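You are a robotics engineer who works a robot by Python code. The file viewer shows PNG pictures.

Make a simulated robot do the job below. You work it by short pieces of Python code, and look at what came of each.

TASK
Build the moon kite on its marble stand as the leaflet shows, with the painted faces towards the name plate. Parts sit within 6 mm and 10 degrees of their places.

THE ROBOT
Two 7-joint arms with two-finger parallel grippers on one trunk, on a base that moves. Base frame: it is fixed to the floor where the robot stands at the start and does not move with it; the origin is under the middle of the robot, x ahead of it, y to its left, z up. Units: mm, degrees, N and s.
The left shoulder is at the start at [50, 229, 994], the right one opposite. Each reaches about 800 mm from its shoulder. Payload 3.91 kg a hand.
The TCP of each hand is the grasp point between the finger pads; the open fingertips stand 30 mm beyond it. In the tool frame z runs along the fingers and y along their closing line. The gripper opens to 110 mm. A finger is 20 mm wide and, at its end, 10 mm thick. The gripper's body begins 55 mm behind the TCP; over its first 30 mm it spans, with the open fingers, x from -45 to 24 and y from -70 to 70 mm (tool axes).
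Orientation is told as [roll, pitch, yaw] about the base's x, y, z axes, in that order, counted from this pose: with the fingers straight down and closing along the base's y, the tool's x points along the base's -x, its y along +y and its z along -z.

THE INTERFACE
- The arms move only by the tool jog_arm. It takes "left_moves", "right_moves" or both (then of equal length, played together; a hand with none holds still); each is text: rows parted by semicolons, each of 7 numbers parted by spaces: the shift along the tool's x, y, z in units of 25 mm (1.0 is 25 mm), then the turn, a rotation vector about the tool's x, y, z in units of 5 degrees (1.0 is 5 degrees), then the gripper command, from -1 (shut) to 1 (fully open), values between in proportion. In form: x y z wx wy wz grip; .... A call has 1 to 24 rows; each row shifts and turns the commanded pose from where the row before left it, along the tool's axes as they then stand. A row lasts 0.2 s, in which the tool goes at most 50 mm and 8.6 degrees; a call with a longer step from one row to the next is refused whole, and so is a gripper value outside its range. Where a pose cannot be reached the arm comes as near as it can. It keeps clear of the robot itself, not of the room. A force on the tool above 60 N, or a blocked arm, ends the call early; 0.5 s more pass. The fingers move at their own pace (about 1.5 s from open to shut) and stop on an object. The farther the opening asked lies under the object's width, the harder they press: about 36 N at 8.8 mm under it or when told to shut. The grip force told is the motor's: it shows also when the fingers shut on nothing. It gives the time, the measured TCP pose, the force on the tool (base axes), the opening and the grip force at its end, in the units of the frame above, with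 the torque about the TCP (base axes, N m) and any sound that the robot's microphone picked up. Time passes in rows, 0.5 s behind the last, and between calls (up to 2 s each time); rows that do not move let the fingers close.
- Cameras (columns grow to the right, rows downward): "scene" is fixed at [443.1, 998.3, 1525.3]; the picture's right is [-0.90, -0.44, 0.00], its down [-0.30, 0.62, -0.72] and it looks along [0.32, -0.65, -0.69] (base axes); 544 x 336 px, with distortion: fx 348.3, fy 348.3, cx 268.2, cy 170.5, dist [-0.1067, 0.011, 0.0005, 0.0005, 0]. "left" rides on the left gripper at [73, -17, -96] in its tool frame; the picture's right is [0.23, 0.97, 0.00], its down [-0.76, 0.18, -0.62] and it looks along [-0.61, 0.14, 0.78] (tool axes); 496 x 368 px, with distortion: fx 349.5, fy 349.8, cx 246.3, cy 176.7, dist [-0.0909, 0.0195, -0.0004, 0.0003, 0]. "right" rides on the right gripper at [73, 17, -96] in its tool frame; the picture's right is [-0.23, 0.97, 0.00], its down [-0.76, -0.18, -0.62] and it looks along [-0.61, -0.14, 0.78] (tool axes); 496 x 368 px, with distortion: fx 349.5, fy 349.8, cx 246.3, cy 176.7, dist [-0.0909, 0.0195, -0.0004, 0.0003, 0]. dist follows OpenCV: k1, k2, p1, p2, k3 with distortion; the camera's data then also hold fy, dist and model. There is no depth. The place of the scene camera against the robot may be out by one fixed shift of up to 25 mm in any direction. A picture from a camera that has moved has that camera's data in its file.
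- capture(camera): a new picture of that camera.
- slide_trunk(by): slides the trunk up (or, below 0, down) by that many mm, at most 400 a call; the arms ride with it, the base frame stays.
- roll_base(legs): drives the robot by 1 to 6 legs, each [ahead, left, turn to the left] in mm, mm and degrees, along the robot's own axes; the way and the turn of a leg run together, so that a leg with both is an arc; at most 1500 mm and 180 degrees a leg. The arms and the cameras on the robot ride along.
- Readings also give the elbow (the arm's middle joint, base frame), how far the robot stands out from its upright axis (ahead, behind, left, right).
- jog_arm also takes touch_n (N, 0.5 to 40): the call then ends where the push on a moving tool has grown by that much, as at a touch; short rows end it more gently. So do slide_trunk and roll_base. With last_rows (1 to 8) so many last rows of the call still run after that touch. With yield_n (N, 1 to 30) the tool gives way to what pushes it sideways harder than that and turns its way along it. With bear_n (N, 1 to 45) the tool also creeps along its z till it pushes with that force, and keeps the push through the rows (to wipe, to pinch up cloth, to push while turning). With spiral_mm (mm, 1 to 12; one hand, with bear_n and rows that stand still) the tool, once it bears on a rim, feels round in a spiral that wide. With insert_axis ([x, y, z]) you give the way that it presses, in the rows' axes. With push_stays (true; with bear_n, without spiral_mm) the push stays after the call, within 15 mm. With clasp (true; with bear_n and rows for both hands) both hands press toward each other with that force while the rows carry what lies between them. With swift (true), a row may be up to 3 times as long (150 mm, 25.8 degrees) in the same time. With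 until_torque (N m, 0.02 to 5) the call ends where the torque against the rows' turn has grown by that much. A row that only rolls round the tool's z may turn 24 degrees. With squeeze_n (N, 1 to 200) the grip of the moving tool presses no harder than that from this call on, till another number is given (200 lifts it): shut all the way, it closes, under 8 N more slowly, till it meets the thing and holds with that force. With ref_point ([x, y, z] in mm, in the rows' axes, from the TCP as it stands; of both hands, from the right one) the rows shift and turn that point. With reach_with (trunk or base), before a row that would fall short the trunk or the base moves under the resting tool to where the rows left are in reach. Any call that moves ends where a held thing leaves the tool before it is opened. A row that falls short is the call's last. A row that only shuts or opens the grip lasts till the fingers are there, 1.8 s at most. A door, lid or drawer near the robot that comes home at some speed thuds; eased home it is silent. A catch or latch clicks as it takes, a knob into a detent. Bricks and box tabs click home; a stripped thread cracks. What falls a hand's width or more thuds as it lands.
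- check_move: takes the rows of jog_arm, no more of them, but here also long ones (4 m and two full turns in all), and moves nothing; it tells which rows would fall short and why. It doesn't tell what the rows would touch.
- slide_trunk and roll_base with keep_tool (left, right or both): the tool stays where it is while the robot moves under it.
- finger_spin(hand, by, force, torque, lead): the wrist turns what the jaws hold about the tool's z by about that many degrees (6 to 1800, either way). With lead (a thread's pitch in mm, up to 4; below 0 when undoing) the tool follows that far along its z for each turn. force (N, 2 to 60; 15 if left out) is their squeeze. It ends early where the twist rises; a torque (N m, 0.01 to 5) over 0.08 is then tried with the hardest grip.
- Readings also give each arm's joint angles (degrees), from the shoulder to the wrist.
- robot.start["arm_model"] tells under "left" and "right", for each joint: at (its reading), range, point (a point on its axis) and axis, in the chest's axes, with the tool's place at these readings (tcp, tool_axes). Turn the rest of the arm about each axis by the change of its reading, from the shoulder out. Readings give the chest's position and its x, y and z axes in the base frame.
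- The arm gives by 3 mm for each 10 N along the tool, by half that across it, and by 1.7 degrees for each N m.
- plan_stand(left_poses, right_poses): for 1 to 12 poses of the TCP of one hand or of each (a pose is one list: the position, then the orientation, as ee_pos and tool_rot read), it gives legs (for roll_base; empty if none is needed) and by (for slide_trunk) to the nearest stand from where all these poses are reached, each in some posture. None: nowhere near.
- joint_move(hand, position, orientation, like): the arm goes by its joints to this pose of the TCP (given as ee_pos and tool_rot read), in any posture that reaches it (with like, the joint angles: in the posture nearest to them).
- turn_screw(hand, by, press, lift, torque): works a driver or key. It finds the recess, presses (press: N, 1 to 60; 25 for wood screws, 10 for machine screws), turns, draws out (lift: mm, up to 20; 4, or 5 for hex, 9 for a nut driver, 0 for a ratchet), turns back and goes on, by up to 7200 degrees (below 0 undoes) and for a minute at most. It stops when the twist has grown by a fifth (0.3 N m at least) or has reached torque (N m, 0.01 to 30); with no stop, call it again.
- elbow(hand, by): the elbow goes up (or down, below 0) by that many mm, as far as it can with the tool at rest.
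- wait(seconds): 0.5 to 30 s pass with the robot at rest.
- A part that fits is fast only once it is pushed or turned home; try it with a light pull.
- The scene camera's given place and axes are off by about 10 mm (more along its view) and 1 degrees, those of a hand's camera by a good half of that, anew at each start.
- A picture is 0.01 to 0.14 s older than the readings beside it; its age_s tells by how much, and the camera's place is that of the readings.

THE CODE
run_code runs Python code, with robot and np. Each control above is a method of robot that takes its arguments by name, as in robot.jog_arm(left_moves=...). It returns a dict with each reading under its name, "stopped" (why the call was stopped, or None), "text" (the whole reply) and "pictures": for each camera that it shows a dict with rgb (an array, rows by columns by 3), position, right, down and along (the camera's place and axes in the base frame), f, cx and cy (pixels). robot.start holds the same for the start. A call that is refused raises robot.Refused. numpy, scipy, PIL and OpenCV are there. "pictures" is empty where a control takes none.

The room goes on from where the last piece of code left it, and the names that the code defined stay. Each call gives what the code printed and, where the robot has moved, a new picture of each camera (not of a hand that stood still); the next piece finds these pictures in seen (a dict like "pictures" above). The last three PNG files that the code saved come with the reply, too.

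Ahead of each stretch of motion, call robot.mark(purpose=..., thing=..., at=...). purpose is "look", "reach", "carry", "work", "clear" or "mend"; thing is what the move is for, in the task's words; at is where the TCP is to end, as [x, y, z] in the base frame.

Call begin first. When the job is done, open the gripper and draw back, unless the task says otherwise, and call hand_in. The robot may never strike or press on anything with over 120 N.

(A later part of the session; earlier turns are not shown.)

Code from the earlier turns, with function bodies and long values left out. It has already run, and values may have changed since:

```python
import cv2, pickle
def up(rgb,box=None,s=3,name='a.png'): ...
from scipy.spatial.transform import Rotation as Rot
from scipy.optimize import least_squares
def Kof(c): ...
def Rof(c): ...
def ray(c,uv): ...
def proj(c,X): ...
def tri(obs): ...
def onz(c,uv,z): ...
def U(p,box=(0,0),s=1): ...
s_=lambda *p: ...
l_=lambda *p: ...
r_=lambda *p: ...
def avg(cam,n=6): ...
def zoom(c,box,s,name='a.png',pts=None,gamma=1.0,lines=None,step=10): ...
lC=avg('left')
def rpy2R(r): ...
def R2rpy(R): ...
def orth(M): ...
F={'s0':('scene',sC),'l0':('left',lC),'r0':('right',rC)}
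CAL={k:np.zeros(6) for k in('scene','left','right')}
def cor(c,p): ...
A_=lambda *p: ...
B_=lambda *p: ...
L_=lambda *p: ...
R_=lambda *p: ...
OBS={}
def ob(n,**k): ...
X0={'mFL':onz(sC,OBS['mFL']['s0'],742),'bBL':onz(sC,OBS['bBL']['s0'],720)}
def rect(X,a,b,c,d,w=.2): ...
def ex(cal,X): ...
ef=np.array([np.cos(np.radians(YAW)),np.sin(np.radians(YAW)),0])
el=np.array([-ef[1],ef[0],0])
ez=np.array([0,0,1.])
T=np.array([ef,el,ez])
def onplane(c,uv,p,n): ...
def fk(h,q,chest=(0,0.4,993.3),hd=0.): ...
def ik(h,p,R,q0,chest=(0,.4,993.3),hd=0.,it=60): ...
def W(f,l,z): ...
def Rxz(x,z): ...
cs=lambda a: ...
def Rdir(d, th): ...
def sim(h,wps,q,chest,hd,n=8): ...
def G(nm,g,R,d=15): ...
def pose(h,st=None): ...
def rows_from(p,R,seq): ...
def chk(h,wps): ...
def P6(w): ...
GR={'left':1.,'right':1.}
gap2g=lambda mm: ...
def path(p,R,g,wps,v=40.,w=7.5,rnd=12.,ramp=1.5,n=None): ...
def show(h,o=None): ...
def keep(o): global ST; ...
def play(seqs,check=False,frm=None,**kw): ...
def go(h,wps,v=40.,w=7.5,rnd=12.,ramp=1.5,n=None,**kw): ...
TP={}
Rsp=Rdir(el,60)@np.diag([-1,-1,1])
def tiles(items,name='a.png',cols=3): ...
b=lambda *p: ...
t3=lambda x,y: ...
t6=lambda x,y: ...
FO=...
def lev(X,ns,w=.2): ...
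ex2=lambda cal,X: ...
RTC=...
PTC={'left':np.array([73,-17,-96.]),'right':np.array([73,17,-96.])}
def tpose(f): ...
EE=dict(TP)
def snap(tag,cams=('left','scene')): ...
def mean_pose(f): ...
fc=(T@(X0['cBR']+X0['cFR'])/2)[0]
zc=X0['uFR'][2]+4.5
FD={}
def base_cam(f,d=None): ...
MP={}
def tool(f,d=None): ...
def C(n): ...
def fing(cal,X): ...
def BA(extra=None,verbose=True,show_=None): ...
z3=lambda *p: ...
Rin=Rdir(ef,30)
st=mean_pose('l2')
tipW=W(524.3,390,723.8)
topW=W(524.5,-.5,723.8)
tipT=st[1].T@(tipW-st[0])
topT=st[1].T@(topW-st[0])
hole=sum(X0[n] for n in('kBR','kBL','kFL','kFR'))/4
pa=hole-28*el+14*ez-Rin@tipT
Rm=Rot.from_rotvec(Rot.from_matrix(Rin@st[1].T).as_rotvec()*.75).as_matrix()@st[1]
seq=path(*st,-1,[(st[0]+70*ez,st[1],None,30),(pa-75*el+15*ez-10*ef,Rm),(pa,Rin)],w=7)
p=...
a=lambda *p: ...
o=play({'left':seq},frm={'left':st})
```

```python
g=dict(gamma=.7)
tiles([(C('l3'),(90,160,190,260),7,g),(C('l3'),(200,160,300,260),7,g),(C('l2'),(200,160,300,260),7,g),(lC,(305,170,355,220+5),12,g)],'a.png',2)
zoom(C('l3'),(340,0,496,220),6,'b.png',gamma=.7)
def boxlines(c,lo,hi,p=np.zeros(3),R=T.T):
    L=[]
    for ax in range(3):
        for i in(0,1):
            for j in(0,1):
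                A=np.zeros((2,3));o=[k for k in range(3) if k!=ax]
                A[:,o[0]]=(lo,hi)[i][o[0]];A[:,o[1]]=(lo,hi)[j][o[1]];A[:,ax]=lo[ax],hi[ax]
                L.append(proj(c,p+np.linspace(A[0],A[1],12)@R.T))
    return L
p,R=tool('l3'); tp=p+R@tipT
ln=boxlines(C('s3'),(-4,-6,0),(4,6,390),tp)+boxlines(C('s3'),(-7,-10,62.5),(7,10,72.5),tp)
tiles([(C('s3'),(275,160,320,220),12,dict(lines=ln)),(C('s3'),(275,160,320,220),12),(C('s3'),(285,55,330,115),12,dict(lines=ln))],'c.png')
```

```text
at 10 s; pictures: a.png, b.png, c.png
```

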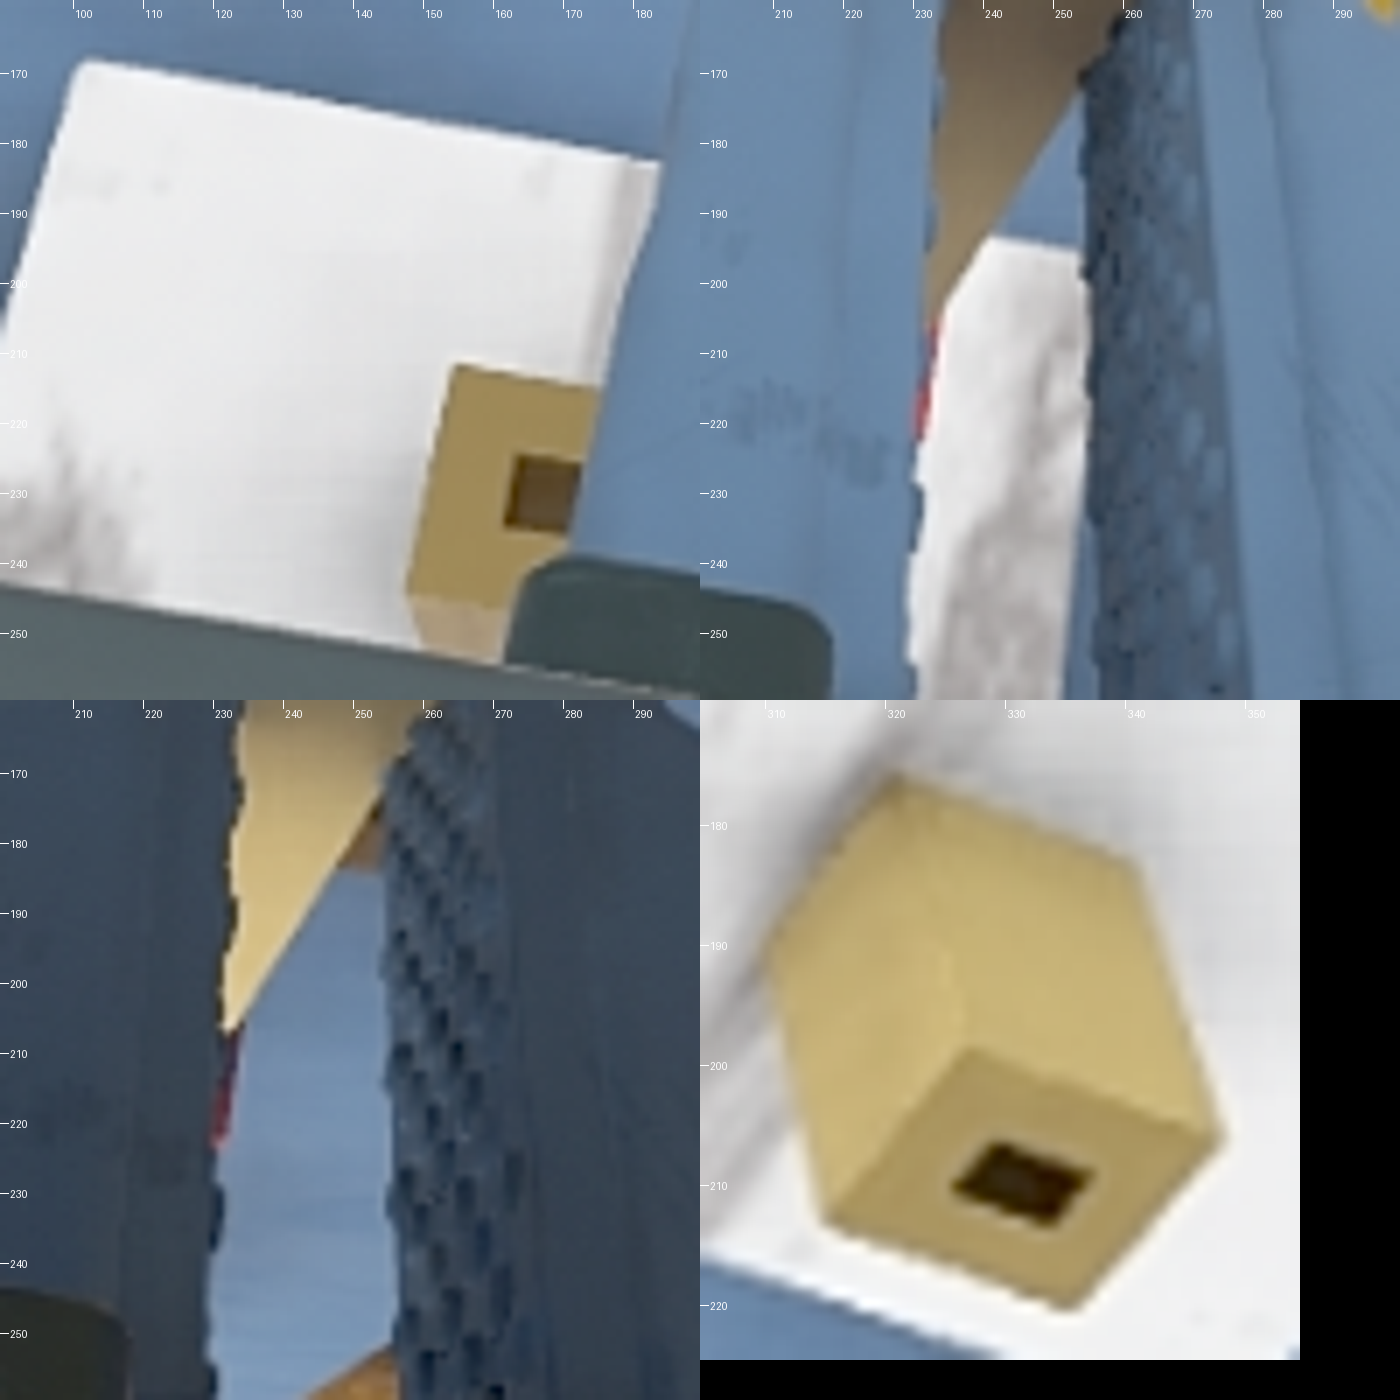

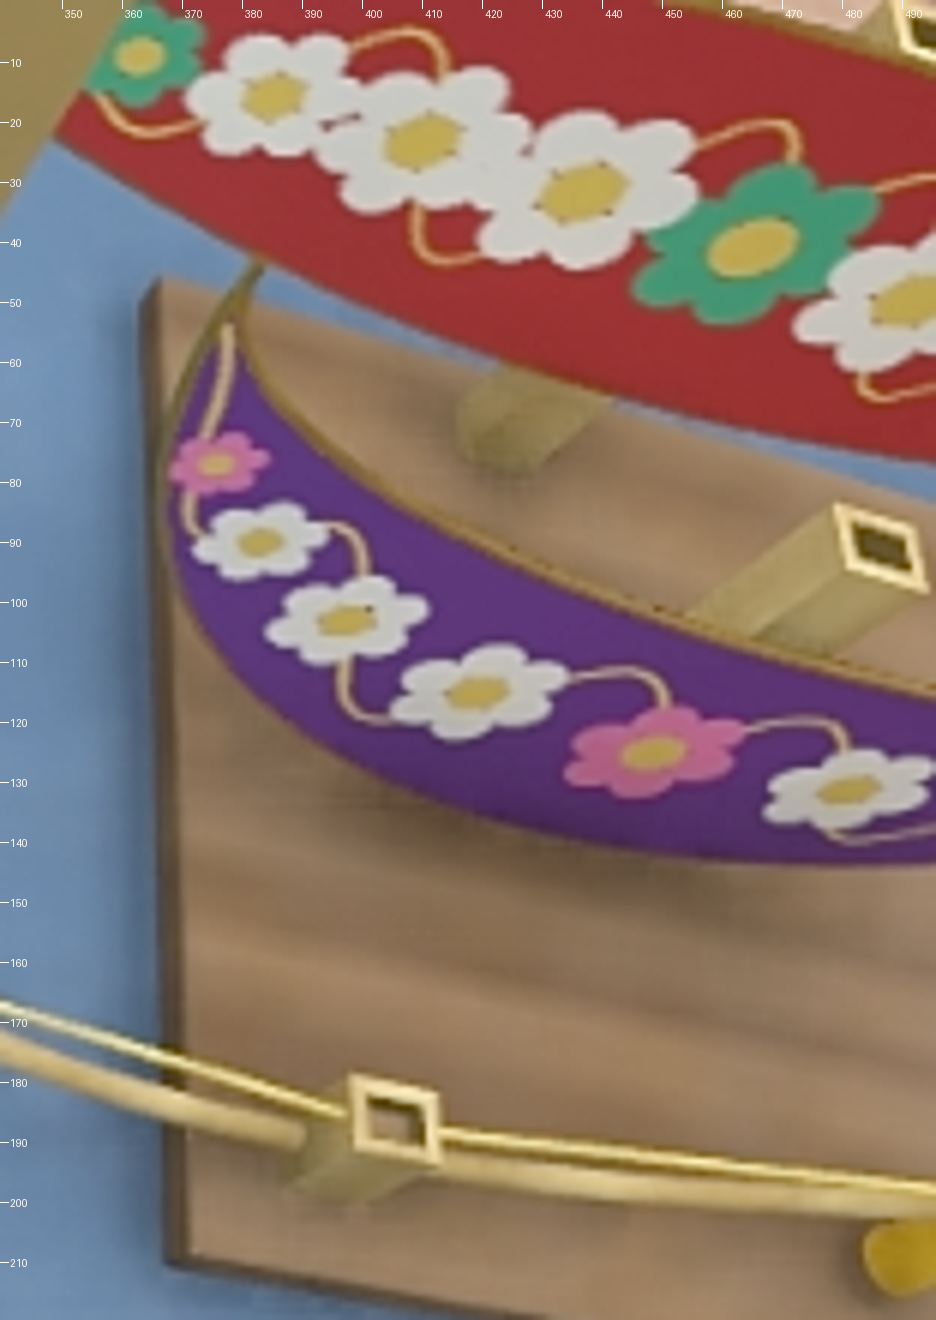

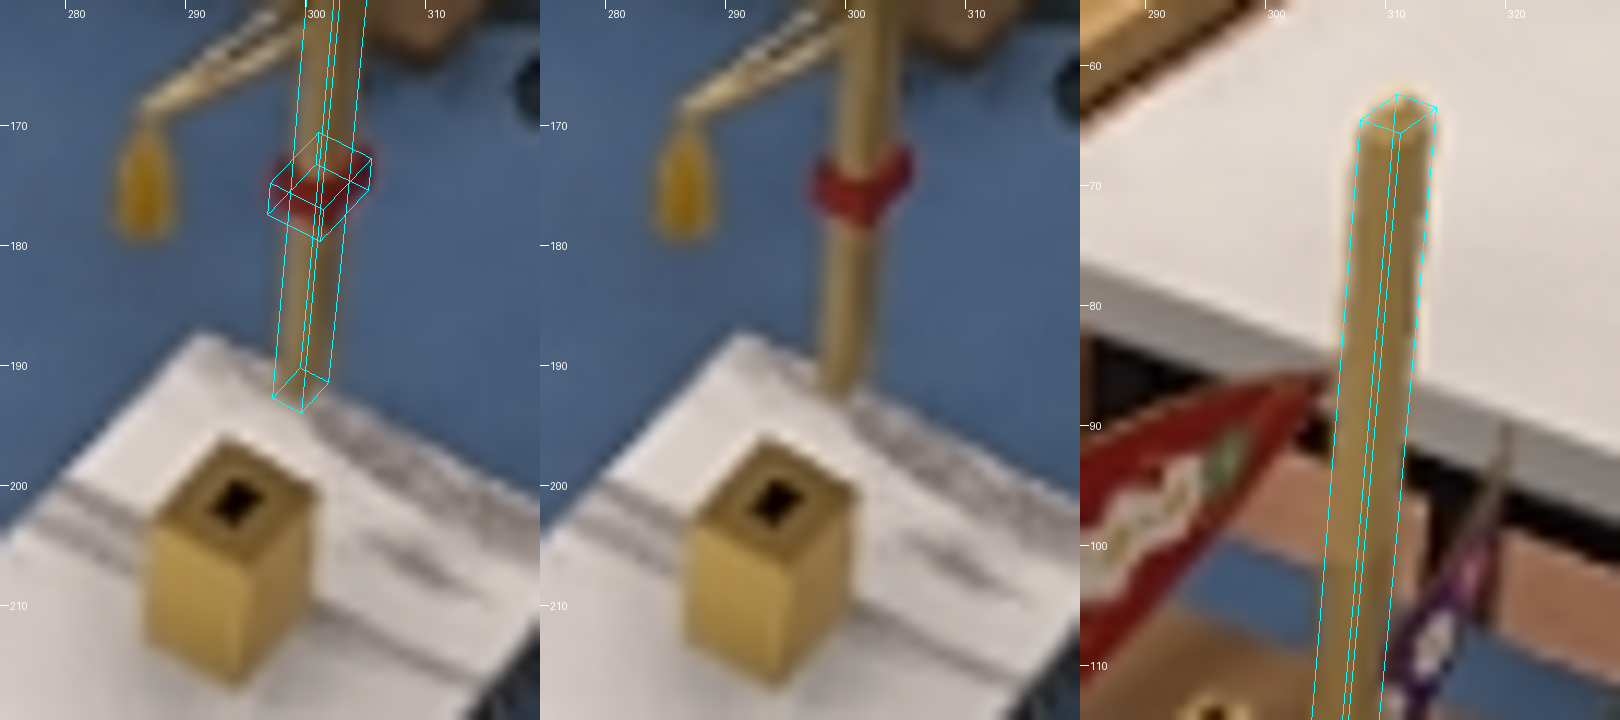

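```python
a=lambda *p:U(p,(90,160),7); b=lambda *p:U(p,(340,0),6); k=lambda x,y:U((x-700,y-700),(305,170),12); s_=lambda x,y:U((x-540,y),(275,160),12)
ob('mBL',l3=a(81,57)); ob('kBL',l3=a(453,362),l0=k(1074,1313)); ob('kFL',l3=a(405,592),l0=k(1229,1138)); ob('kFR',l0=k(967,1046)); ob('kBR',l0=k(823,1222))
ob('hBL',l3=a(516,453),l0=k(1053,1230)); ob('hFL',l3=a(501,524),l0=k(1099,1175))
ob('bBL',l3=b(161,276)); ob('bFL',l3=b(187,1253)); ob('bowS',l3=b(394,1119)); ob('pink',l3=b(654,752)); ob('wL1',l3=b(478,692)); ob('wL2',l3=b(346,620)); ob('wR1',l3=b(850,790))
ob('wL3',l3=b(260,542),s0=A_(523,677)); ob('crS',l3=b(880,547),s0=A_(704,402))
ob('gC',l3=b(753,245),s0=A_(482,350)); ob('gL1',l3=b(583,191),s0=A_(406,410)); ob('gL2',l3=b(423,141),s0=A_(337,465)); ob('gL3',l3=b(274,96),s0=A_(270,518)); ob('gL4',l3=b(140,56),s0=A_(211,567))
def rect(X,a,b,c,d,w=.2):
    r=list((X[a]+X[c]-X[b]-X[d])/w)+[(X[a][2]-X[b][2])/w,(X[a][2]-X[d][2])/w]
    u=X[b]-X[a];v=X[d]-X[a]; r.append(u@v/np.linalg.norm(u)/w); return r
def vert(X,a,b,w=.15): return list((X[a]-X[b])[:2]/w)
ex3=lambda cal,X: ex2(cal,X)+vert(X,'uBR','uBRb')+vert(X,'uFR','uFRb')+vert(X,'mBR','mBRb')+lev(X,['kBL','hBL','hFL'])
BA(ex3)
print([T@onz(C('l0'),k(*p),X0['hBL'][2]) for p in[(1053,1230),(1099,1175),(997,1139),(948,1192)]])
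```

```text
cost 48.71531306016093 dof 131
scene [-8.29  5.12  3.26 -0.54  0.17  0.31] [3.25 3.88 3.89 0.2  0.17 0.14]
left [-0.04 -1.68 -0.65  0.09  0.27 -0.5 ] [0.24 0.56 0.71 0.1  0.08 0.08]
right [-2.82  4.18 -5.03 -0.03  0.43  0.45] [0.44 0.63 0.73 0.15 0.14 0.1 ]
l0 [ 0.21  0.4  -0.44] [ 0.05 -0.01  0.02] | cam-mean [0.21 0.03 0.12]
r0 [-0.2   0.14  0.12] [0.02 0.   0.02] | cam-mean [-0.08  0.37 -0.32]
l1 [-0.16 -0.23 -0.32] [-0.07  0.07  0.01] | cam-mean [-0.63 -0.24 -0.49]
l2 [ 0.08 -0.29  0.36] [ 0.03 -0.02 -0.08] | cam-mean [0.3  1.13 0.68]
l3 [ 0.05 -0.03  0.29] [-0.05  0.01  0.08] | cam-mean [-0.51  0.6  -0.79]
mFR [514.89 436.85 728.59] [0.52 0.58 0.78] {'s0': 0.2, 'l0': 0.2, 'l1': 0.7}
mBR [633.94 437.22 728.63] [0.59 0.55 0.77] {'s0': 0.2, 'l0': 0.2, 'l1': 0.1, 'l2': 0.1}
mBL [633.55 595.41 728.72] [0.74 0.7  0.81] {'s0': 0.0, 'l0': 0.3, 'l3': 0.4}
mFL [514.43 595.07 728.68] [0.7 0.8 0.8] {'s0': 0.1, 'l1': 0.4}
kBR [588.13 499.79 774.71] [0.68 0.61 0.85] {'s0': 0.5, 'l0': 0.1}
kBL [588.32 531.65 774.62] [0.62 0.58 0.85] {'s0': 0.6, 'l0': 0.3, 'l3': 0.2}
kFL [560.88 531.71 774.64] [0.59 0.58 0.85] {'s0': 0.6, 'l0': 0.2, 'l3': 0.2}
kFR [560.77 499.87 774.72] [0.61 0.61 0.86] {'s0': 0.3, 'l0': 0.2}
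bowS [675.56 265.67 735.5 ] [0.76 0.68 1.09] {'s0': 0.5, 'l0': 0.1, 'l3': 0.2}
bowL [675.11 405.6  760.45] [1.01 0.59 1.09] {'s0': 0.1, 'l0': 0.0}
bowR [675.65 126.95 760.2 ] [0.91 0.66 1.14] {'s0': 0.3, 'r0': 0.1}
bFL [650.75 295.81 710.09] [0.55 0.52 0.76] {'s0': 0.1, 'l0': 0.2, 'r0': 0.2, 'l1': 0.2, 'l3': 0.4}
bFR [650.45  31.5  710.08] [0.7  0.72 0.79] {'s0': 0.3, 'r0': 0.1}
bBL [898.77 295.5  710.11] [1.2  0.8  0.79] {'s0': 0.5, 'l3': 0.2}
headtip [665.81  55.15 827.42] [1.05 0.61 1.3 ] {'s0': 0.0, 'r0': 0.0}
pink [764.59 205.94 749.03] [0.78 0.64 0.91] {'s0': 0.4, 'l0': 0.2, 'r0': 0.1, 'l3': 0.1}
wL1 [764.67 252.47 753.81] [0.84 0.67 0.94] {'s0': 0.3, 'l0': 0.1, 'l3': 0.1}
wL2 [765.13 289.92 764.19] [0.9  0.69 0.99] {'s0': 0.2, 'l0': 0.1, 'l3': 0.1}
wR1 [764.22 159.69 753.76] [0.8  0.68 0.92] {'s0': 0.1, 'r0': 0.2, 'l3': 0.1}
wR2 [764.67 122.03 764.18] [1.06 0.73 1.01] {'s0': 0.1, 'r0': 0.1}
headfl [664.23  55.94 770.7 ] [1.03 0.64 1.43] {'s0': 0.0, 'r0': 0.0}
uBR [549.56 270.93 718.76] [0.39 0.53 0.69] {'l1': 0.2, 'l0': 0.3, 'l2': 0.2}
uBL [549.72 280.91 718.77] [0.39 0.54 0.69] {'l1': 0.2, 'l0': 0.3, 'l2': 0.1}
uFR [499.92 271.   718.74] [0.41 0.54 0.7 ] {'l1': 0.1, 'l0': 0.2}
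uFL [499.83 280.98 718.71] [0.42 0.56 0.7 ] {'l1': 0.1, 'l0': 0.2}
uFRb [499.88 270.97 704.61] [0.42 0.54 0.74] {'l1': 0.2, 'l0': 0.8}
cBR [534.66 317.77 730.92] [0.42 0.53 0.69] {'l1': 0.2, 'l0': 0.2}
cBL [534.46 328.17 730.98] [0.44 0.55 0.7 ] {'l1': 0.2, 'l0': 0.4}
cFR [515.   317.56 730.82] [0.42 0.55 0.7 ] {'l1': 0.2, 'l0': 0.2}
cFL [514.89 327.86 731.  ] [0.44 0.55 0.7 ] {'l1': 0.3, 'l0': 0.4}
eB [530.97 388.09 728.06] [0.49 0.6  0.77] {'l1': 0.2, 'l0': 0.3}
eF [518.23 388.5  727.6 ] [0.54 0.6  0.77] {'l1': 0.4, 'l0': 0.8}
fing [ 9.27  2.69 30.14] [0.09 0.21 0.69] {}
uBRb [549.49 270.91 704.55] [0.39 0.55 0.72] {'l2': 0.1, 'l1': 0.2}
mBRb [633.97 437.22 701.23] [0.6  0.57 0.81] {'l2': 0.2, 'l1': 0.4}
hBL [578.95 522.36 774.64] [0.61 0.58 0.86] {'l3': 0.1, 'l0': 0.1}
hFL [570.38 522.4  774.63] [0.6  0.58 0.86] {'l3': 0.1, 'l0': 0.1}
wL3 [766.52 317.15 777.89] [2.29 2.63 3.15] {'l3': 0.1, 's0': 0.2}
crS [776.93 203.69 809.34] [3.48 6.2  4.61] {'l3': 0.1, 's0': 0.3}
gC [861.36 207.05 797.38] [3.13 4.12 3.13] {'l3': 0.0, 's0': 0.2}
gL1 [861.77 248.47 796.85] [2.89 3.29 2.8 ] {'l3': 0.0, 's0': 0.1}
gL2 [860.62 286.79 797.64] [2.68 2.66 2.53] {'l3': 0.0, 's0': 0.2}
gL3 [862.07 319.46 796.26] [2.52 2.2  2.33] {'l3': 0.0, 's0': 0.0}
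gL4 [862.52 348.55 795.74] [2.4  1.86 2.17] {'l3': 0.1, 's0': 0.2}
[array([579.13, 522.43, 774.64]), array([570.53, 522.35, 774.64]), array([570.62, 509.92, 774.64]), array([579.03, 509.42, 774.64])]
at 10 s; pictures: none, as the robot has not moved
```

```python
p2,R2=tool('l2'); tipT=R2.T@(W(524.7,390.3,723.0)-p2); topT=R2.T@(W(524.8,0,723.0)-p2)
Rspine=R2.T@np.array([-ez,ef,-el]).T   # spine axes (f,l,z when upright) in the tool
st=tool('l3'); print('tip now',T@(st[0]+st[1]@tipT),'top',T@(st[0]+st[1]@topT),np.linalg.det(Rspine))
Rin=T.T@Rspine.T; print(R2rpy(Rin))
hole=W(574.7,516.0,774.6)
pa=hole-Rin@tipT
seq=path(*st,-1,[(pa+7*ez,Rin)],v=6,ramp=1)
seq+=[(pa+z*ez,Rin,-1) for z in (4,2,0,-2,-5,-10,-15,-20,-25,-30,-35,-39,-42,-45,-48,-51)]
print(len(seq))
o=play({'left':seq},frm={'left':st},touch_n=4)
snap('4')
p,R=tool('l4'); print('tip',T@(p+R@tipT))
zoom(C('s4'),(265,150,335,230),12,'a.png')
```

```text
tip now [575.49 487.48 789.65] top [ 575.76  490.03 1179.94] 1.0
[ -0.3   59.97 168.81]
22
left t 13.5 stop stopped in row 13 (left hand): the force on the tool changed by as much as was asked; the commanded pose now lies on the row's line, as far along as the tool got | T [560.49 515.45 933.8 ] rot [-0.4, 60.3, 168.9] F [-0.53 -0.41 -0.1 ] M [-0.05  0.03 -0.03] gap 10.9 35.8 q [48.9, 25.6, 9.0, 83.6, 36.7, -79.3, 161.5]
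    {"left joints allow a turn about the tool's z of": [360.0, -100.0], 'stopped in row 13 (left hand)': "the force on the tool changed by as much as was asked; the commanded pose now lies on the row's line, as far along as the tool got"}
    off aim [ 0.83  0.03 48.16] [ 0.05 -0.33  0.17]
l4 cam-derived tcp [560.35 517.13 934.95] [ -0.11  60.23 169.09] minus ee [-0.15  1.68  1.15] [-0.14  0.07 -0.06]
tip [576.27 516.84 772.41]
at 14 s; pictures: scene, left, a.png
```

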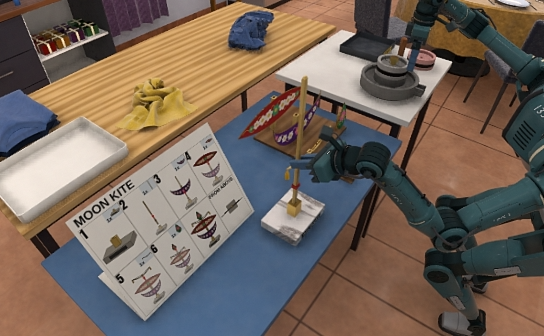

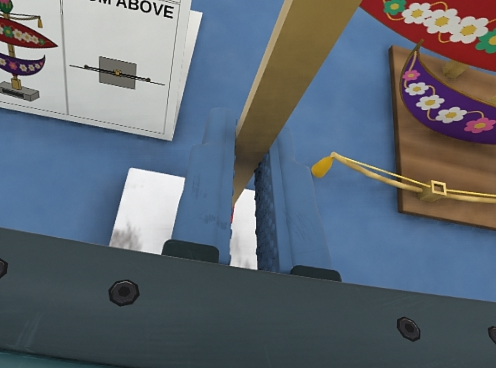

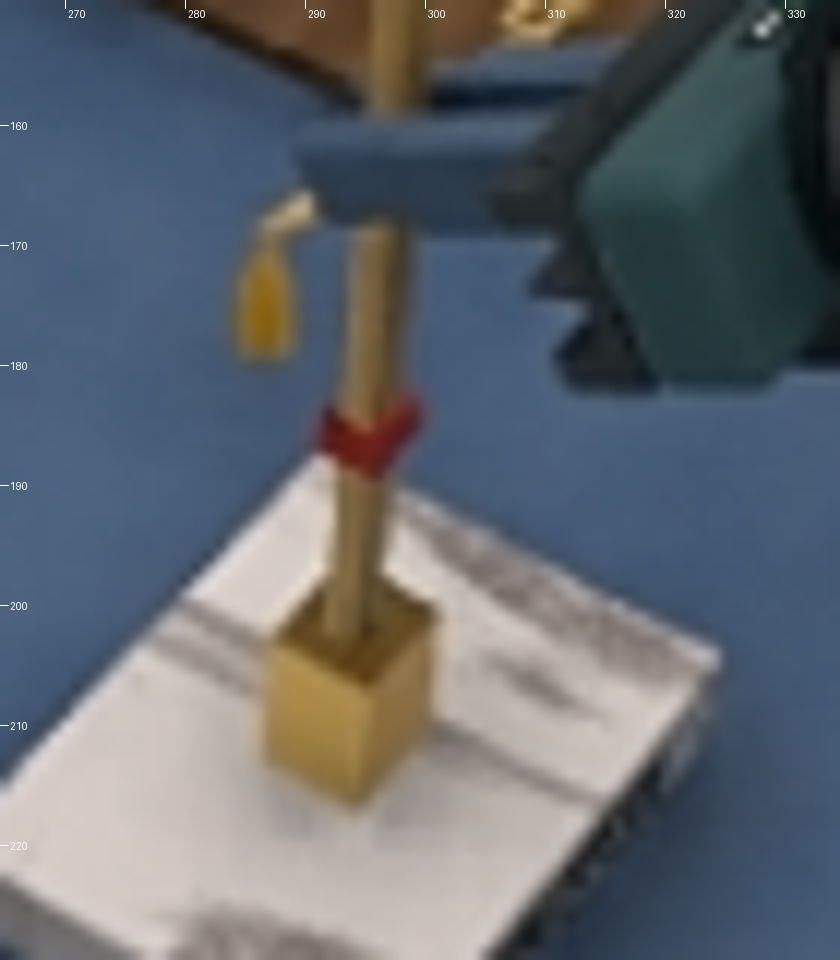

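```python
def rays(c,uv):
    p=cv2.undistortPointsIter(np.array(uv,float).reshape(-1,1,2),Kof(c),np.array(c['dist']),None,None,(cv2.TERM_CRITERIA_COUNT,20,0))[:,0]
    return np.c_[p,np.ones(len(p))]@Rof(c).T
from scipy.ndimage import map_coordinates
def samp(rgb,uv): return np.stack([map_coordinates(rgb[...,k].astype(float),[uv[:,1],uv[:,0]],order=1,mode='nearest') for k in range(3)],1)
def match(fn,fo,X,uvo,nrm,r=7,srch=5):
    cn,co=C(fn),C(fo); Xo=onplane(co,uvo,X,nrm); u=proj(cn,Xo)[0]
    H,Wd=cn['rgb'].shape[:2]
    if not(4<u[0]<Wd-4 and 4<u[1]<H-4): return None,0
    g=np.stack(np.meshgrid(np.arange(-r,r+1),np.arange(-r,r+1)),-1).reshape(-1,2).astype(float)
    d=rays(cn,u+g); P=cn['position']+d*(((Xo-cn['position'])@nrm)/(d@nrm))[:,None]
    t=samp(co['rgb'],proj(co,P)); t-=t.mean(0); t/=np.linalg.norm(t)
    im=cn['rgb'].astype(np.float32)
    def sc(s):
        v=cv2.getRectSubPix(im,(2*r+1,2*r+1),(float(u[0]+s[0]),float(u[1]+s[1]))).reshape(-1,3).astype(float); v-=v.mean(0); return (v*t).sum()/(np.linalg.norm(v)+1e-9)
    best=max(((sc((i,j)),i,j) for i in range(-srch,srch+1) for j in range(-srch,srch+1)))
    for stp in(.4,.15,.05): best=max(((sc((best[1]+i*stp,best[2]+j*stp)),best[1]+i*stp,best[2]+j*stp) for i in range(-2,3) for j in range(-2,3)))
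    return u+best[1:],best[0]
FACE=('pink','wL1','wL2','wL3','wR1','wR2','gC','gL1','gL2','gL3','gL4','headfl')
def track(fn,fo,names=None,th=.9,**kw):
    for n in names or list(OBS):
        if fo in OBS[n] and n in X0:
            uv,s=match(fn,fo,X0[n],OBS[n][fo],ef if n in FACE else ez,**kw)
            if uv is not None:
                print(n,uv,'%.3f'%s,uv-proj(C(fn),X0[n])[0],'' if s>th else 'skip')
                if s>th: OBS[n][fn]=tuple(uv)
track('l4','l3',['mBL','bBL','bFL','bowS','pink','wL1','wL2','wL3'])
BA(ex3,True,[])
p,R=tool('l4'); print('tip',T@(p+R@tipT),'top',T@(p+R@topT),'hole',T@(X0['hBL']+X0['hFL'])/2-[0,6.4,0])
g=dict(gamma=.7)
tiles([(C('l3'),(215,180,255,235),12,g),(C('l4'),(215,180,255,235),12,g)],'a.png',2)
```

```text
mBL [129.55 166.76] 0.999 [-0.32 -1.12] 
bBL [391.84  44.43] 0.988 [-0.7  -0.85] 
bFL [401.96 210.08] 0.988 [-0.92 -0.48] 
bowS [438.13 187.21] 0.977 [-0.47 -0.76] 
pink [479.54 125.13] 0.993 [-0.57 -0.9 ] 
wL1 [450.7  114.59] 0.993 [-0.6  -0.82] 
wL2 [429.48 102.14] 0.987 [-0.6  -0.93] 
wL3 [416.38  88.51] 0.994 [-0.36 -1.  ] 
cost 51.15070969386552 dof 147
scene [-8.08  4.55  2.5  -0.57  0.14  0.32] [3.21 3.85 3.77 0.2  0.16 0.14]
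left [-0.06 -1.7  -0.77  0.06  0.28 -0.5 ] [0.22 0.54 0.67 0.1  0.07 0.07]
right [-2.82  4.19 -5.15 -0.04  0.43  0.45] [0.44 0.62 0.69 0.15 0.14 0.1 ]
l0 [ 0.17  0.44 -0.48] [ 0.05 -0.01  0.02] | cam-mean [0.21 0.03 0.12]
r0 [-0.21  0.11  0.15] [0.02 0.   0.02] | cam-mean [-0.08  0.37 -0.32]
l1 [-0.07 -0.14 -0.39] [-0.07  0.07 -0.  ] | cam-mean [-0.63 -0.24 -0.49]
l2 [ 0.15 -0.31  0.33] [ 0.03 -0.02 -0.09] | cam-mean [0.3  1.13 0.68]
l3 [0.29 0.13 0.37] [-0.03 -0.02  0.1 ] | cam-mean [-0.51  0.6  -0.79]
l4 [-0.37 -0.26  0.01] [-0.03  0.03 -0.01] | cam-mean [-0.07  0.84  0.57]
tip [575.83 516.49 772.41] top [ 574.03  516.96 1162.7 ] hole [574.81 516.19 774.72]
at 14 s; pictures: a.png
```

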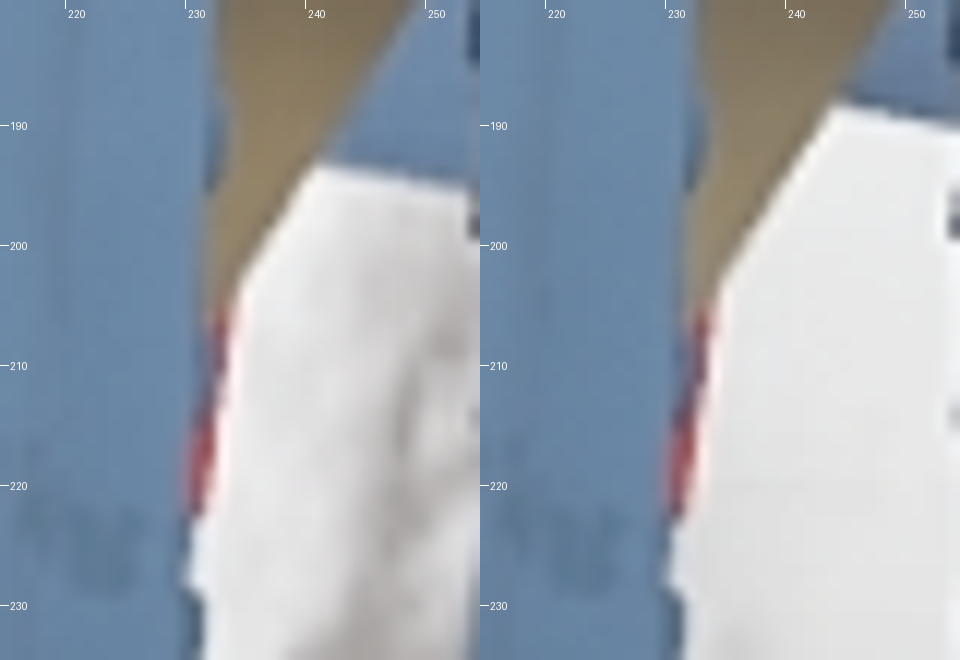

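```python
st=tool('l4'); hole=W(574.8,516.1,774.7)
pa=hole-Rin@tipT
seq=[(pa+z*ez,Rin,-1) for z in (-3,-4.5,-7,-10,-15,-20,-25,-30,-35,-39,-42,-45,-48,-51)]
robot.mark(purpose='work',thing='kite spine into the stand',at=list(map(float,pa-45*ez)))
o=play({'left':seq},frm={'left':st},touch_n=10)
snap('5')
p,R=tool('l5'); print('tip',T@(p+R@tipT))
zoom(C('s5'),(265,150,335,230),12,'a.png')
```

```text
left t 17.2 stop stopped in row 14 (left hand): the force on the tool changed by as much as was asked; the commanded pose now lies on the row's line, as far along as the tool got | T [560.75 515.2  891.6 ] rot [-0.5, 60.2, 168.7] F [ 0.76 -1.28  2.1 ] M [-0.2  -0.03  0.  ] gap 10.9 35.6 q [43.4, 24.2, 10.6, 83.9, 36.7, -75.0, 159.1]
    {"left joints allow a turn about the tool's z of": [360.0, -110.0], 'stopped in row 14 (left hand)': "the force on the tool changed by as much as was asked; the commanded pose now lies on the row's line, as far along as the tool got"}
    off aim [ 0.98 -0.33  5.86] [ 0.1  -0.23  0.06]
l5 cam-derived tcp [560.59 514.92 891.35] [ -0.39  60.16 168.84] minus ee [-0.16 -0.27 -0.25] [-0.05  0.04  0.05]
tip [576.28 515.86 729.49]
at 17 s; pictures: scene, left, a.png
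```

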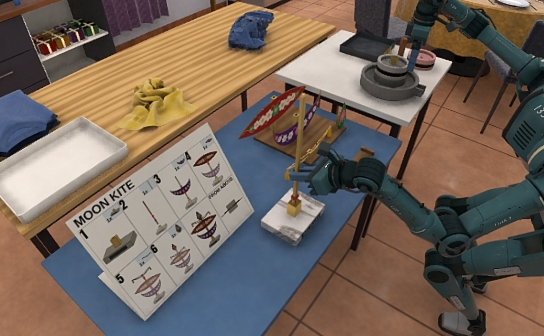

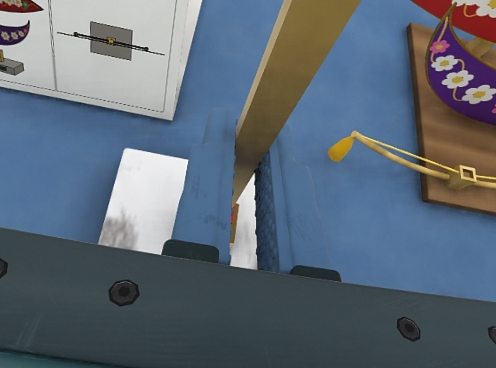

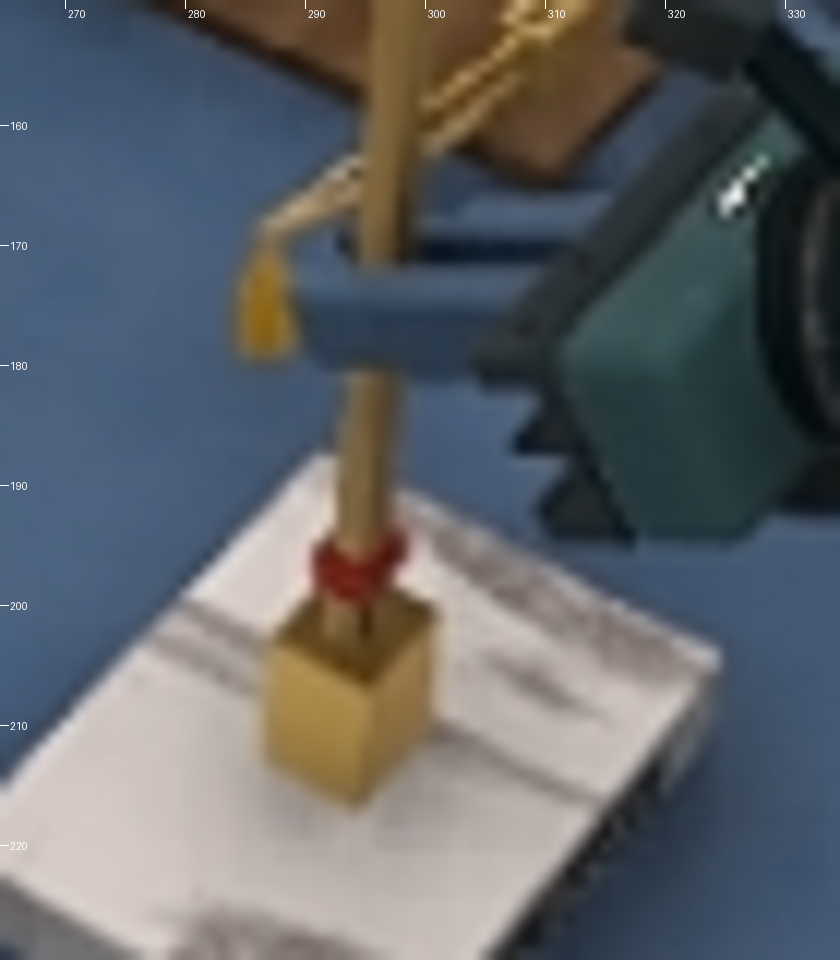

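```python
tiles([(C('l4'),(0,0,70,115),9,g),(C('l5'),(0,0,70,115),9,g)],'a.png',2)
track('l5','l4',['mBL','bBL','bFL','bowS','wL1','wL2','wL3'])
BA(ex3,True,[])
st=tool('l5'); print('tip',T@(st[0]+st[1]@tipT))
Rc=Rdir(ef,30)
gc=W(775.5,205.8,799)-16*Rc[:,2]
pre=gc-55*Rc[:,2]
op=gap2g(46)
seq=[(st[0],st[1],op)]+path(*st,op,[(st[0]-50*ef+10*ez,Rc,None,25),(st[0]-45*ef-150*el+10*ez,Rc),(pre-50*Rc[:,2],Rc),(pre,Rc,None,25)],rnd=15)
for p,R,_ in seq: print(T@p)
play({'left':seq+[(gc,Rc,op),(gc+60*ez,Rc,op)]},check=True,frm={'left':st})
```

```text
mBL [124.56 146.91] 0.998 [ 1.38 -0.93] 
bBL [410.25  21.91] 0.994 [ 0.59 -0.37] 
bFL [426.64 198.67] 0.977 [-0.04  0.06] 
bowS [467.34 172.82] 0.985 [ 0.82 -0.45] 
wL1 [479.16  93.75] 0.979 [ 0.88 -0.56] 
wL2 [456.78  79.35] 0.988 [ 0.64 -0.37] 
wL3 [444.11  62.85] 0.976 [ 1.23 -0.63] 
cost 56.00657087348775 dof 161
scene [-7.8   4.31  2.97 -0.57  0.13  0.34] [3.19 3.82 3.73 0.19 0.16 0.14]
left [-0.02 -1.74 -0.82  0.04  0.26 -0.51] [0.22 0.52 0.65 0.09 0.07 0.07]
right [-2.81  4.18 -5.19 -0.05  0.43  0.45] [0.44 0.61 0.67 0.15 0.14 0.1 ]
l0 [ 0.21  0.42 -0.55] [ 0.05 -0.01  0.  ] | cam-mean [0.21 0.03 0.12]
r0 [-0.24  0.1   0.16] [0.02 0.   0.02] | cam-mean [-0.08  0.37 -0.32]
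l1 [-0.03 -0.1  -0.45] [-0.06  0.08 -0.01] | cam-mean [-0.63 -0.24 -0.49]
l2 [ 0.19 -0.3   0.35] [ 0.02 -0.02 -0.09] | cam-mean [0.3  1.13 0.68]
l3 [ 0.46 -0.01  0.38] [-0.05 -0.04  0.09] | cam-mean [-0.51  0.6  -0.79]
l4 [-0.18 -0.49  0.06] [-0.04  0.01 -0.02] | cam-mean [-0.07  0.84  0.57]
l5 [-0.41  0.36  0.03] [0.   0.04 0.04] | cam-mean [-0.08 -0.14 -0.12]
tip [575.76 516.24 729.51]
[560.26 515.42 891.5 ]
[552.21 515.42 893.11]
[528.16 515.27 897.92]
[512.02 502.9  901.23]
[511.91 465.71 901.5 ]
[513.22 426.34 901.5 ]
[514.87 387.12 901.41]
[528.05 353.12 898.04]
[554.49 325.13 890.9 ]
[581.51 297.4  883.6 ]
[608.52 269.66 876.3 ]
[635.53 241.93 869.01]
[662.27 215.48 861.48]
[685.55 205.94 850.89]
[706.9 205.8 838.6]
[714.01 205.8  834.5 ]
18 rows every row is in reach
at 17 s; pictures: scene, a.png
```

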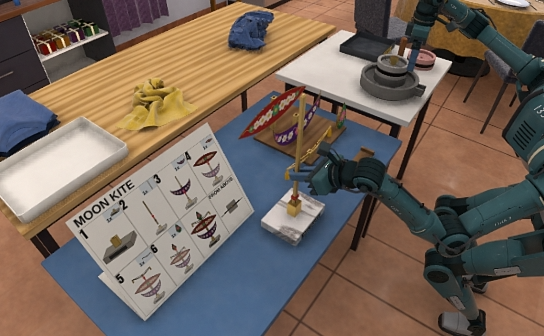

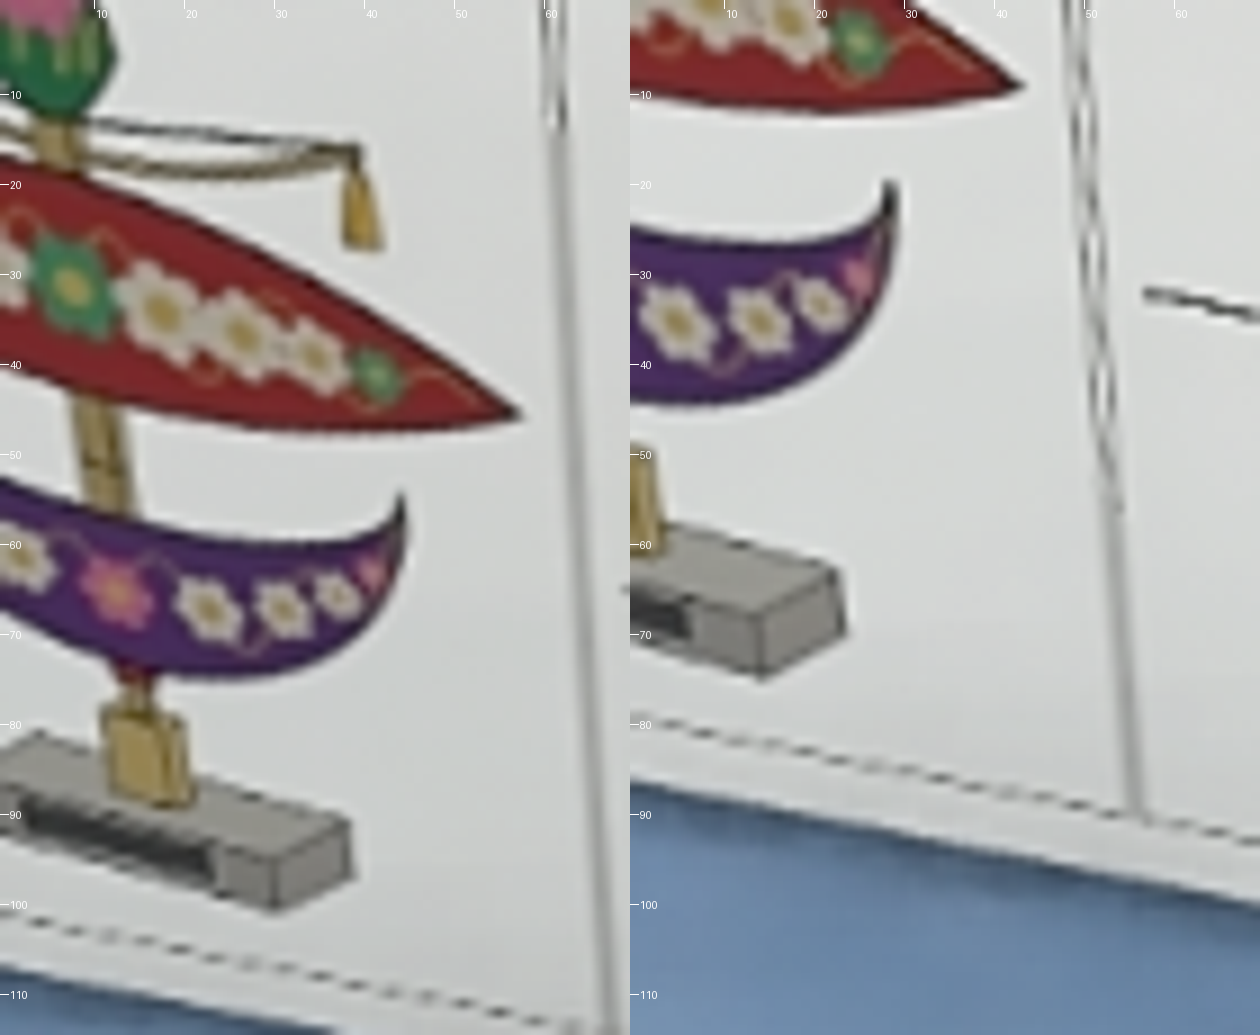

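```python
robot.mark(purpose='clear',thing='kite spine',at=list(map(float,st[0])))
o=play({'left':seq[:1]},frm={'left':st})
robot.mark(purpose='reach',thing='purple crescent',at=list(map(float,gc)))
o=play({'left':seq[1:]},frm={'left':st})
print(o['chest position'])
snap('6')
zoom(C('l6'),(0,0,496,300),3,'a.png',pts=proj(C('l6'),list(X0.values())),step=20)
ln=boxlines(C('s6'),(-4,-6,45),(4,6,390),W(574.8,516.1,729.4))
tiles([(C('s6'),(275,75,325,225),8,dict(lines=ln)),(C('s6'),(275,75,325,225),8)],'b.png')
```

```text
left t 18.0 stop None | T [560.78 515.   889.6 ] rot [-1.3, 59.9, 168.1] F [-0.29 -0.06 -0.4 ] M [-0.01  0.02  0.03] gap 45.6 0.0 q [43.4, 24.2, 10.3, 83.9, 36.4, -75.1, 159.0]
    {'left_mean force': [0.03, -0.3, 0.89], 'right_mean force': [0.23, 0.21, 0.44], "left joints allow a turn about the tool's z of": [360.0, -110.0]}
    off aim [ 0.53 -0.42 -1.9 ] [0.43 0.24 0.03]
left t 21.4 stop None | T [713.67 203.87 831.5 ] rot [-0.1, 59.7, 168.6] F [ 0.41 -0.02 -0.2 ] M [ 0.    0.03 -0.01] gap 45.6 0.0 q [52.8, -19.7, 6.5, 59.7, -11.5, -52.7, 172.4]
    {"left joints allow a turn about the tool's z of": [360.0, 0.0]}
    off aim [-0.35 -1.93 -3.  ] [ 0.05  0.3  -0.36]
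[-0.3, 0.3, 994.4]
l6 cam-derived tcp [714.95 204.43 832.94] [  0.15  59.67 168.87] minus ee [1.29 0.56 1.44] [-0.12  0.03  0.05]
at 21 s; pictures: scene, left, a.png, b.png
```

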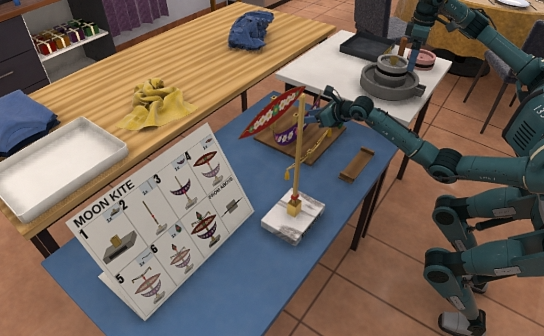

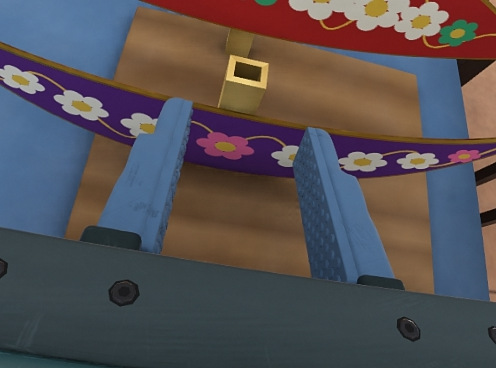

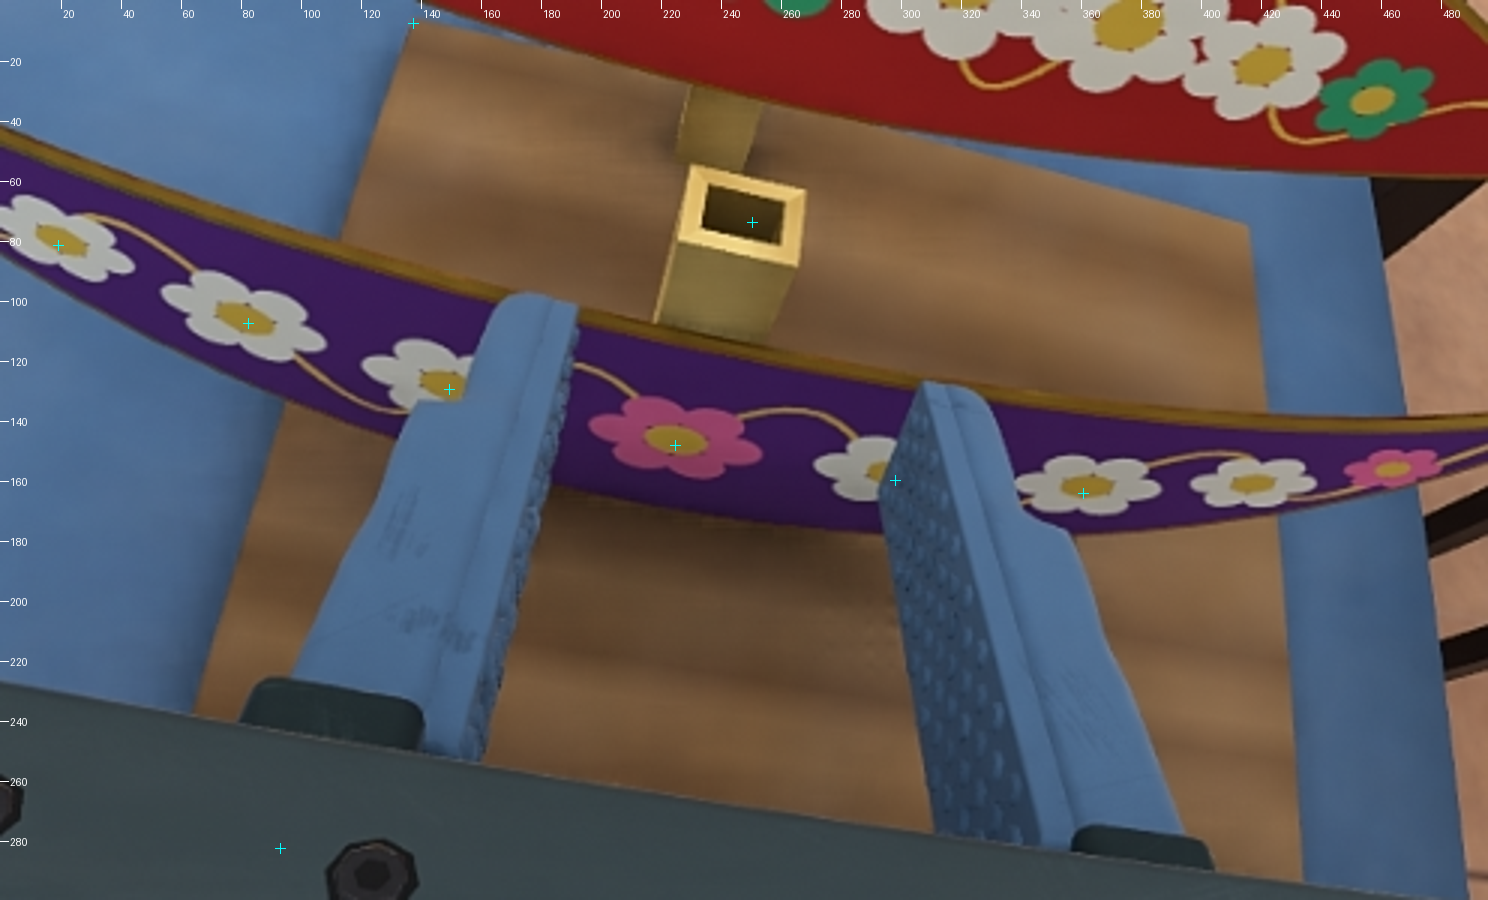

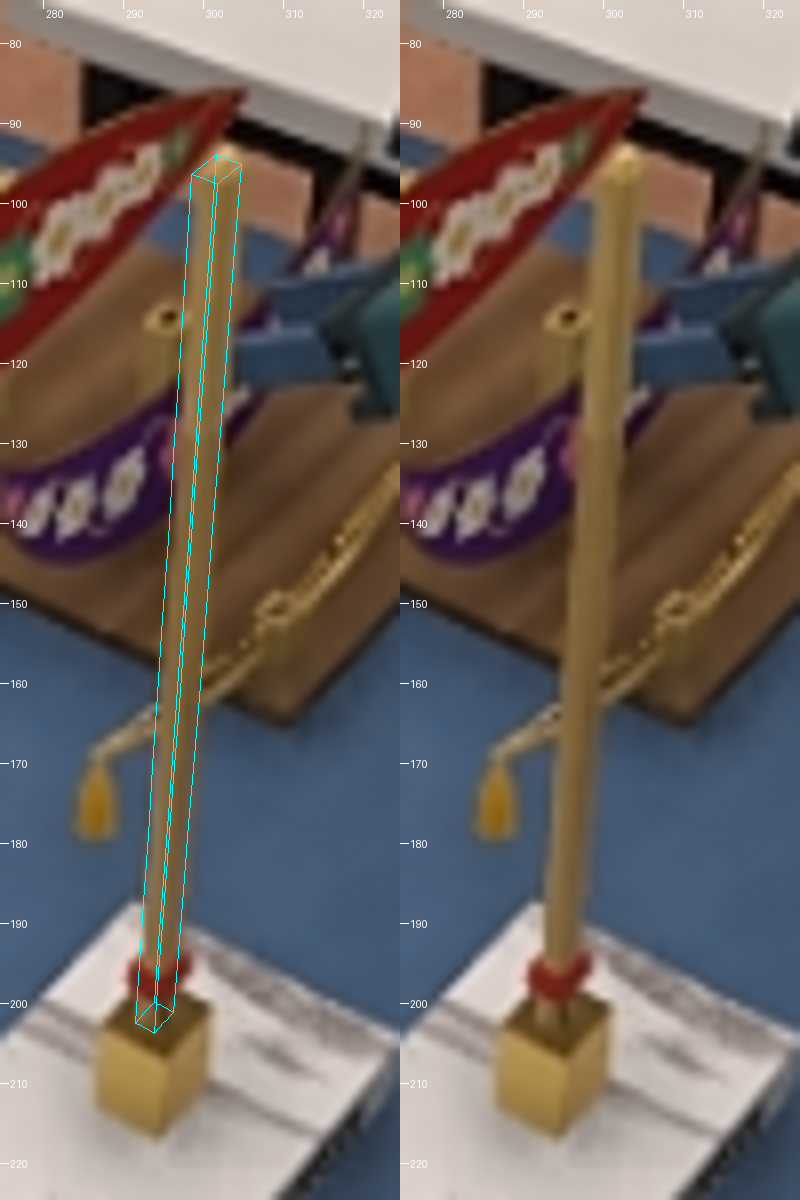

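```python
track('l6','l3',['bBL','pink','wL2','wL3'],r=12)
track('l6','r0',['wR2'],r=14,th=.8)
g=dict(gamma=.8)
tiles([(C('l6'),(205,40,285,125),9,g),(C('l3'),(446,72,496,125),14,g)],'a.png',2)
zoom(C('l6'),(346,0,496,100),6,'b.png',gamma=.8)
```

```text
bBL [137.44  13.47] 0.579 [0.06 6.12] skip
pink [225.31 146.21] 0.968 [ 0.37 -1.92] 
wL2 [ 80.6  105.48] 0.978 [-2.02 -2.04] 
wL3 [20.19 79.7 ] 0.968 [ 1.05 -1.93] 
wR2 [362.42 161.65] 0.953 [ 1.74 -2.55]
at 21 s; pictures: a.png, b.png
```

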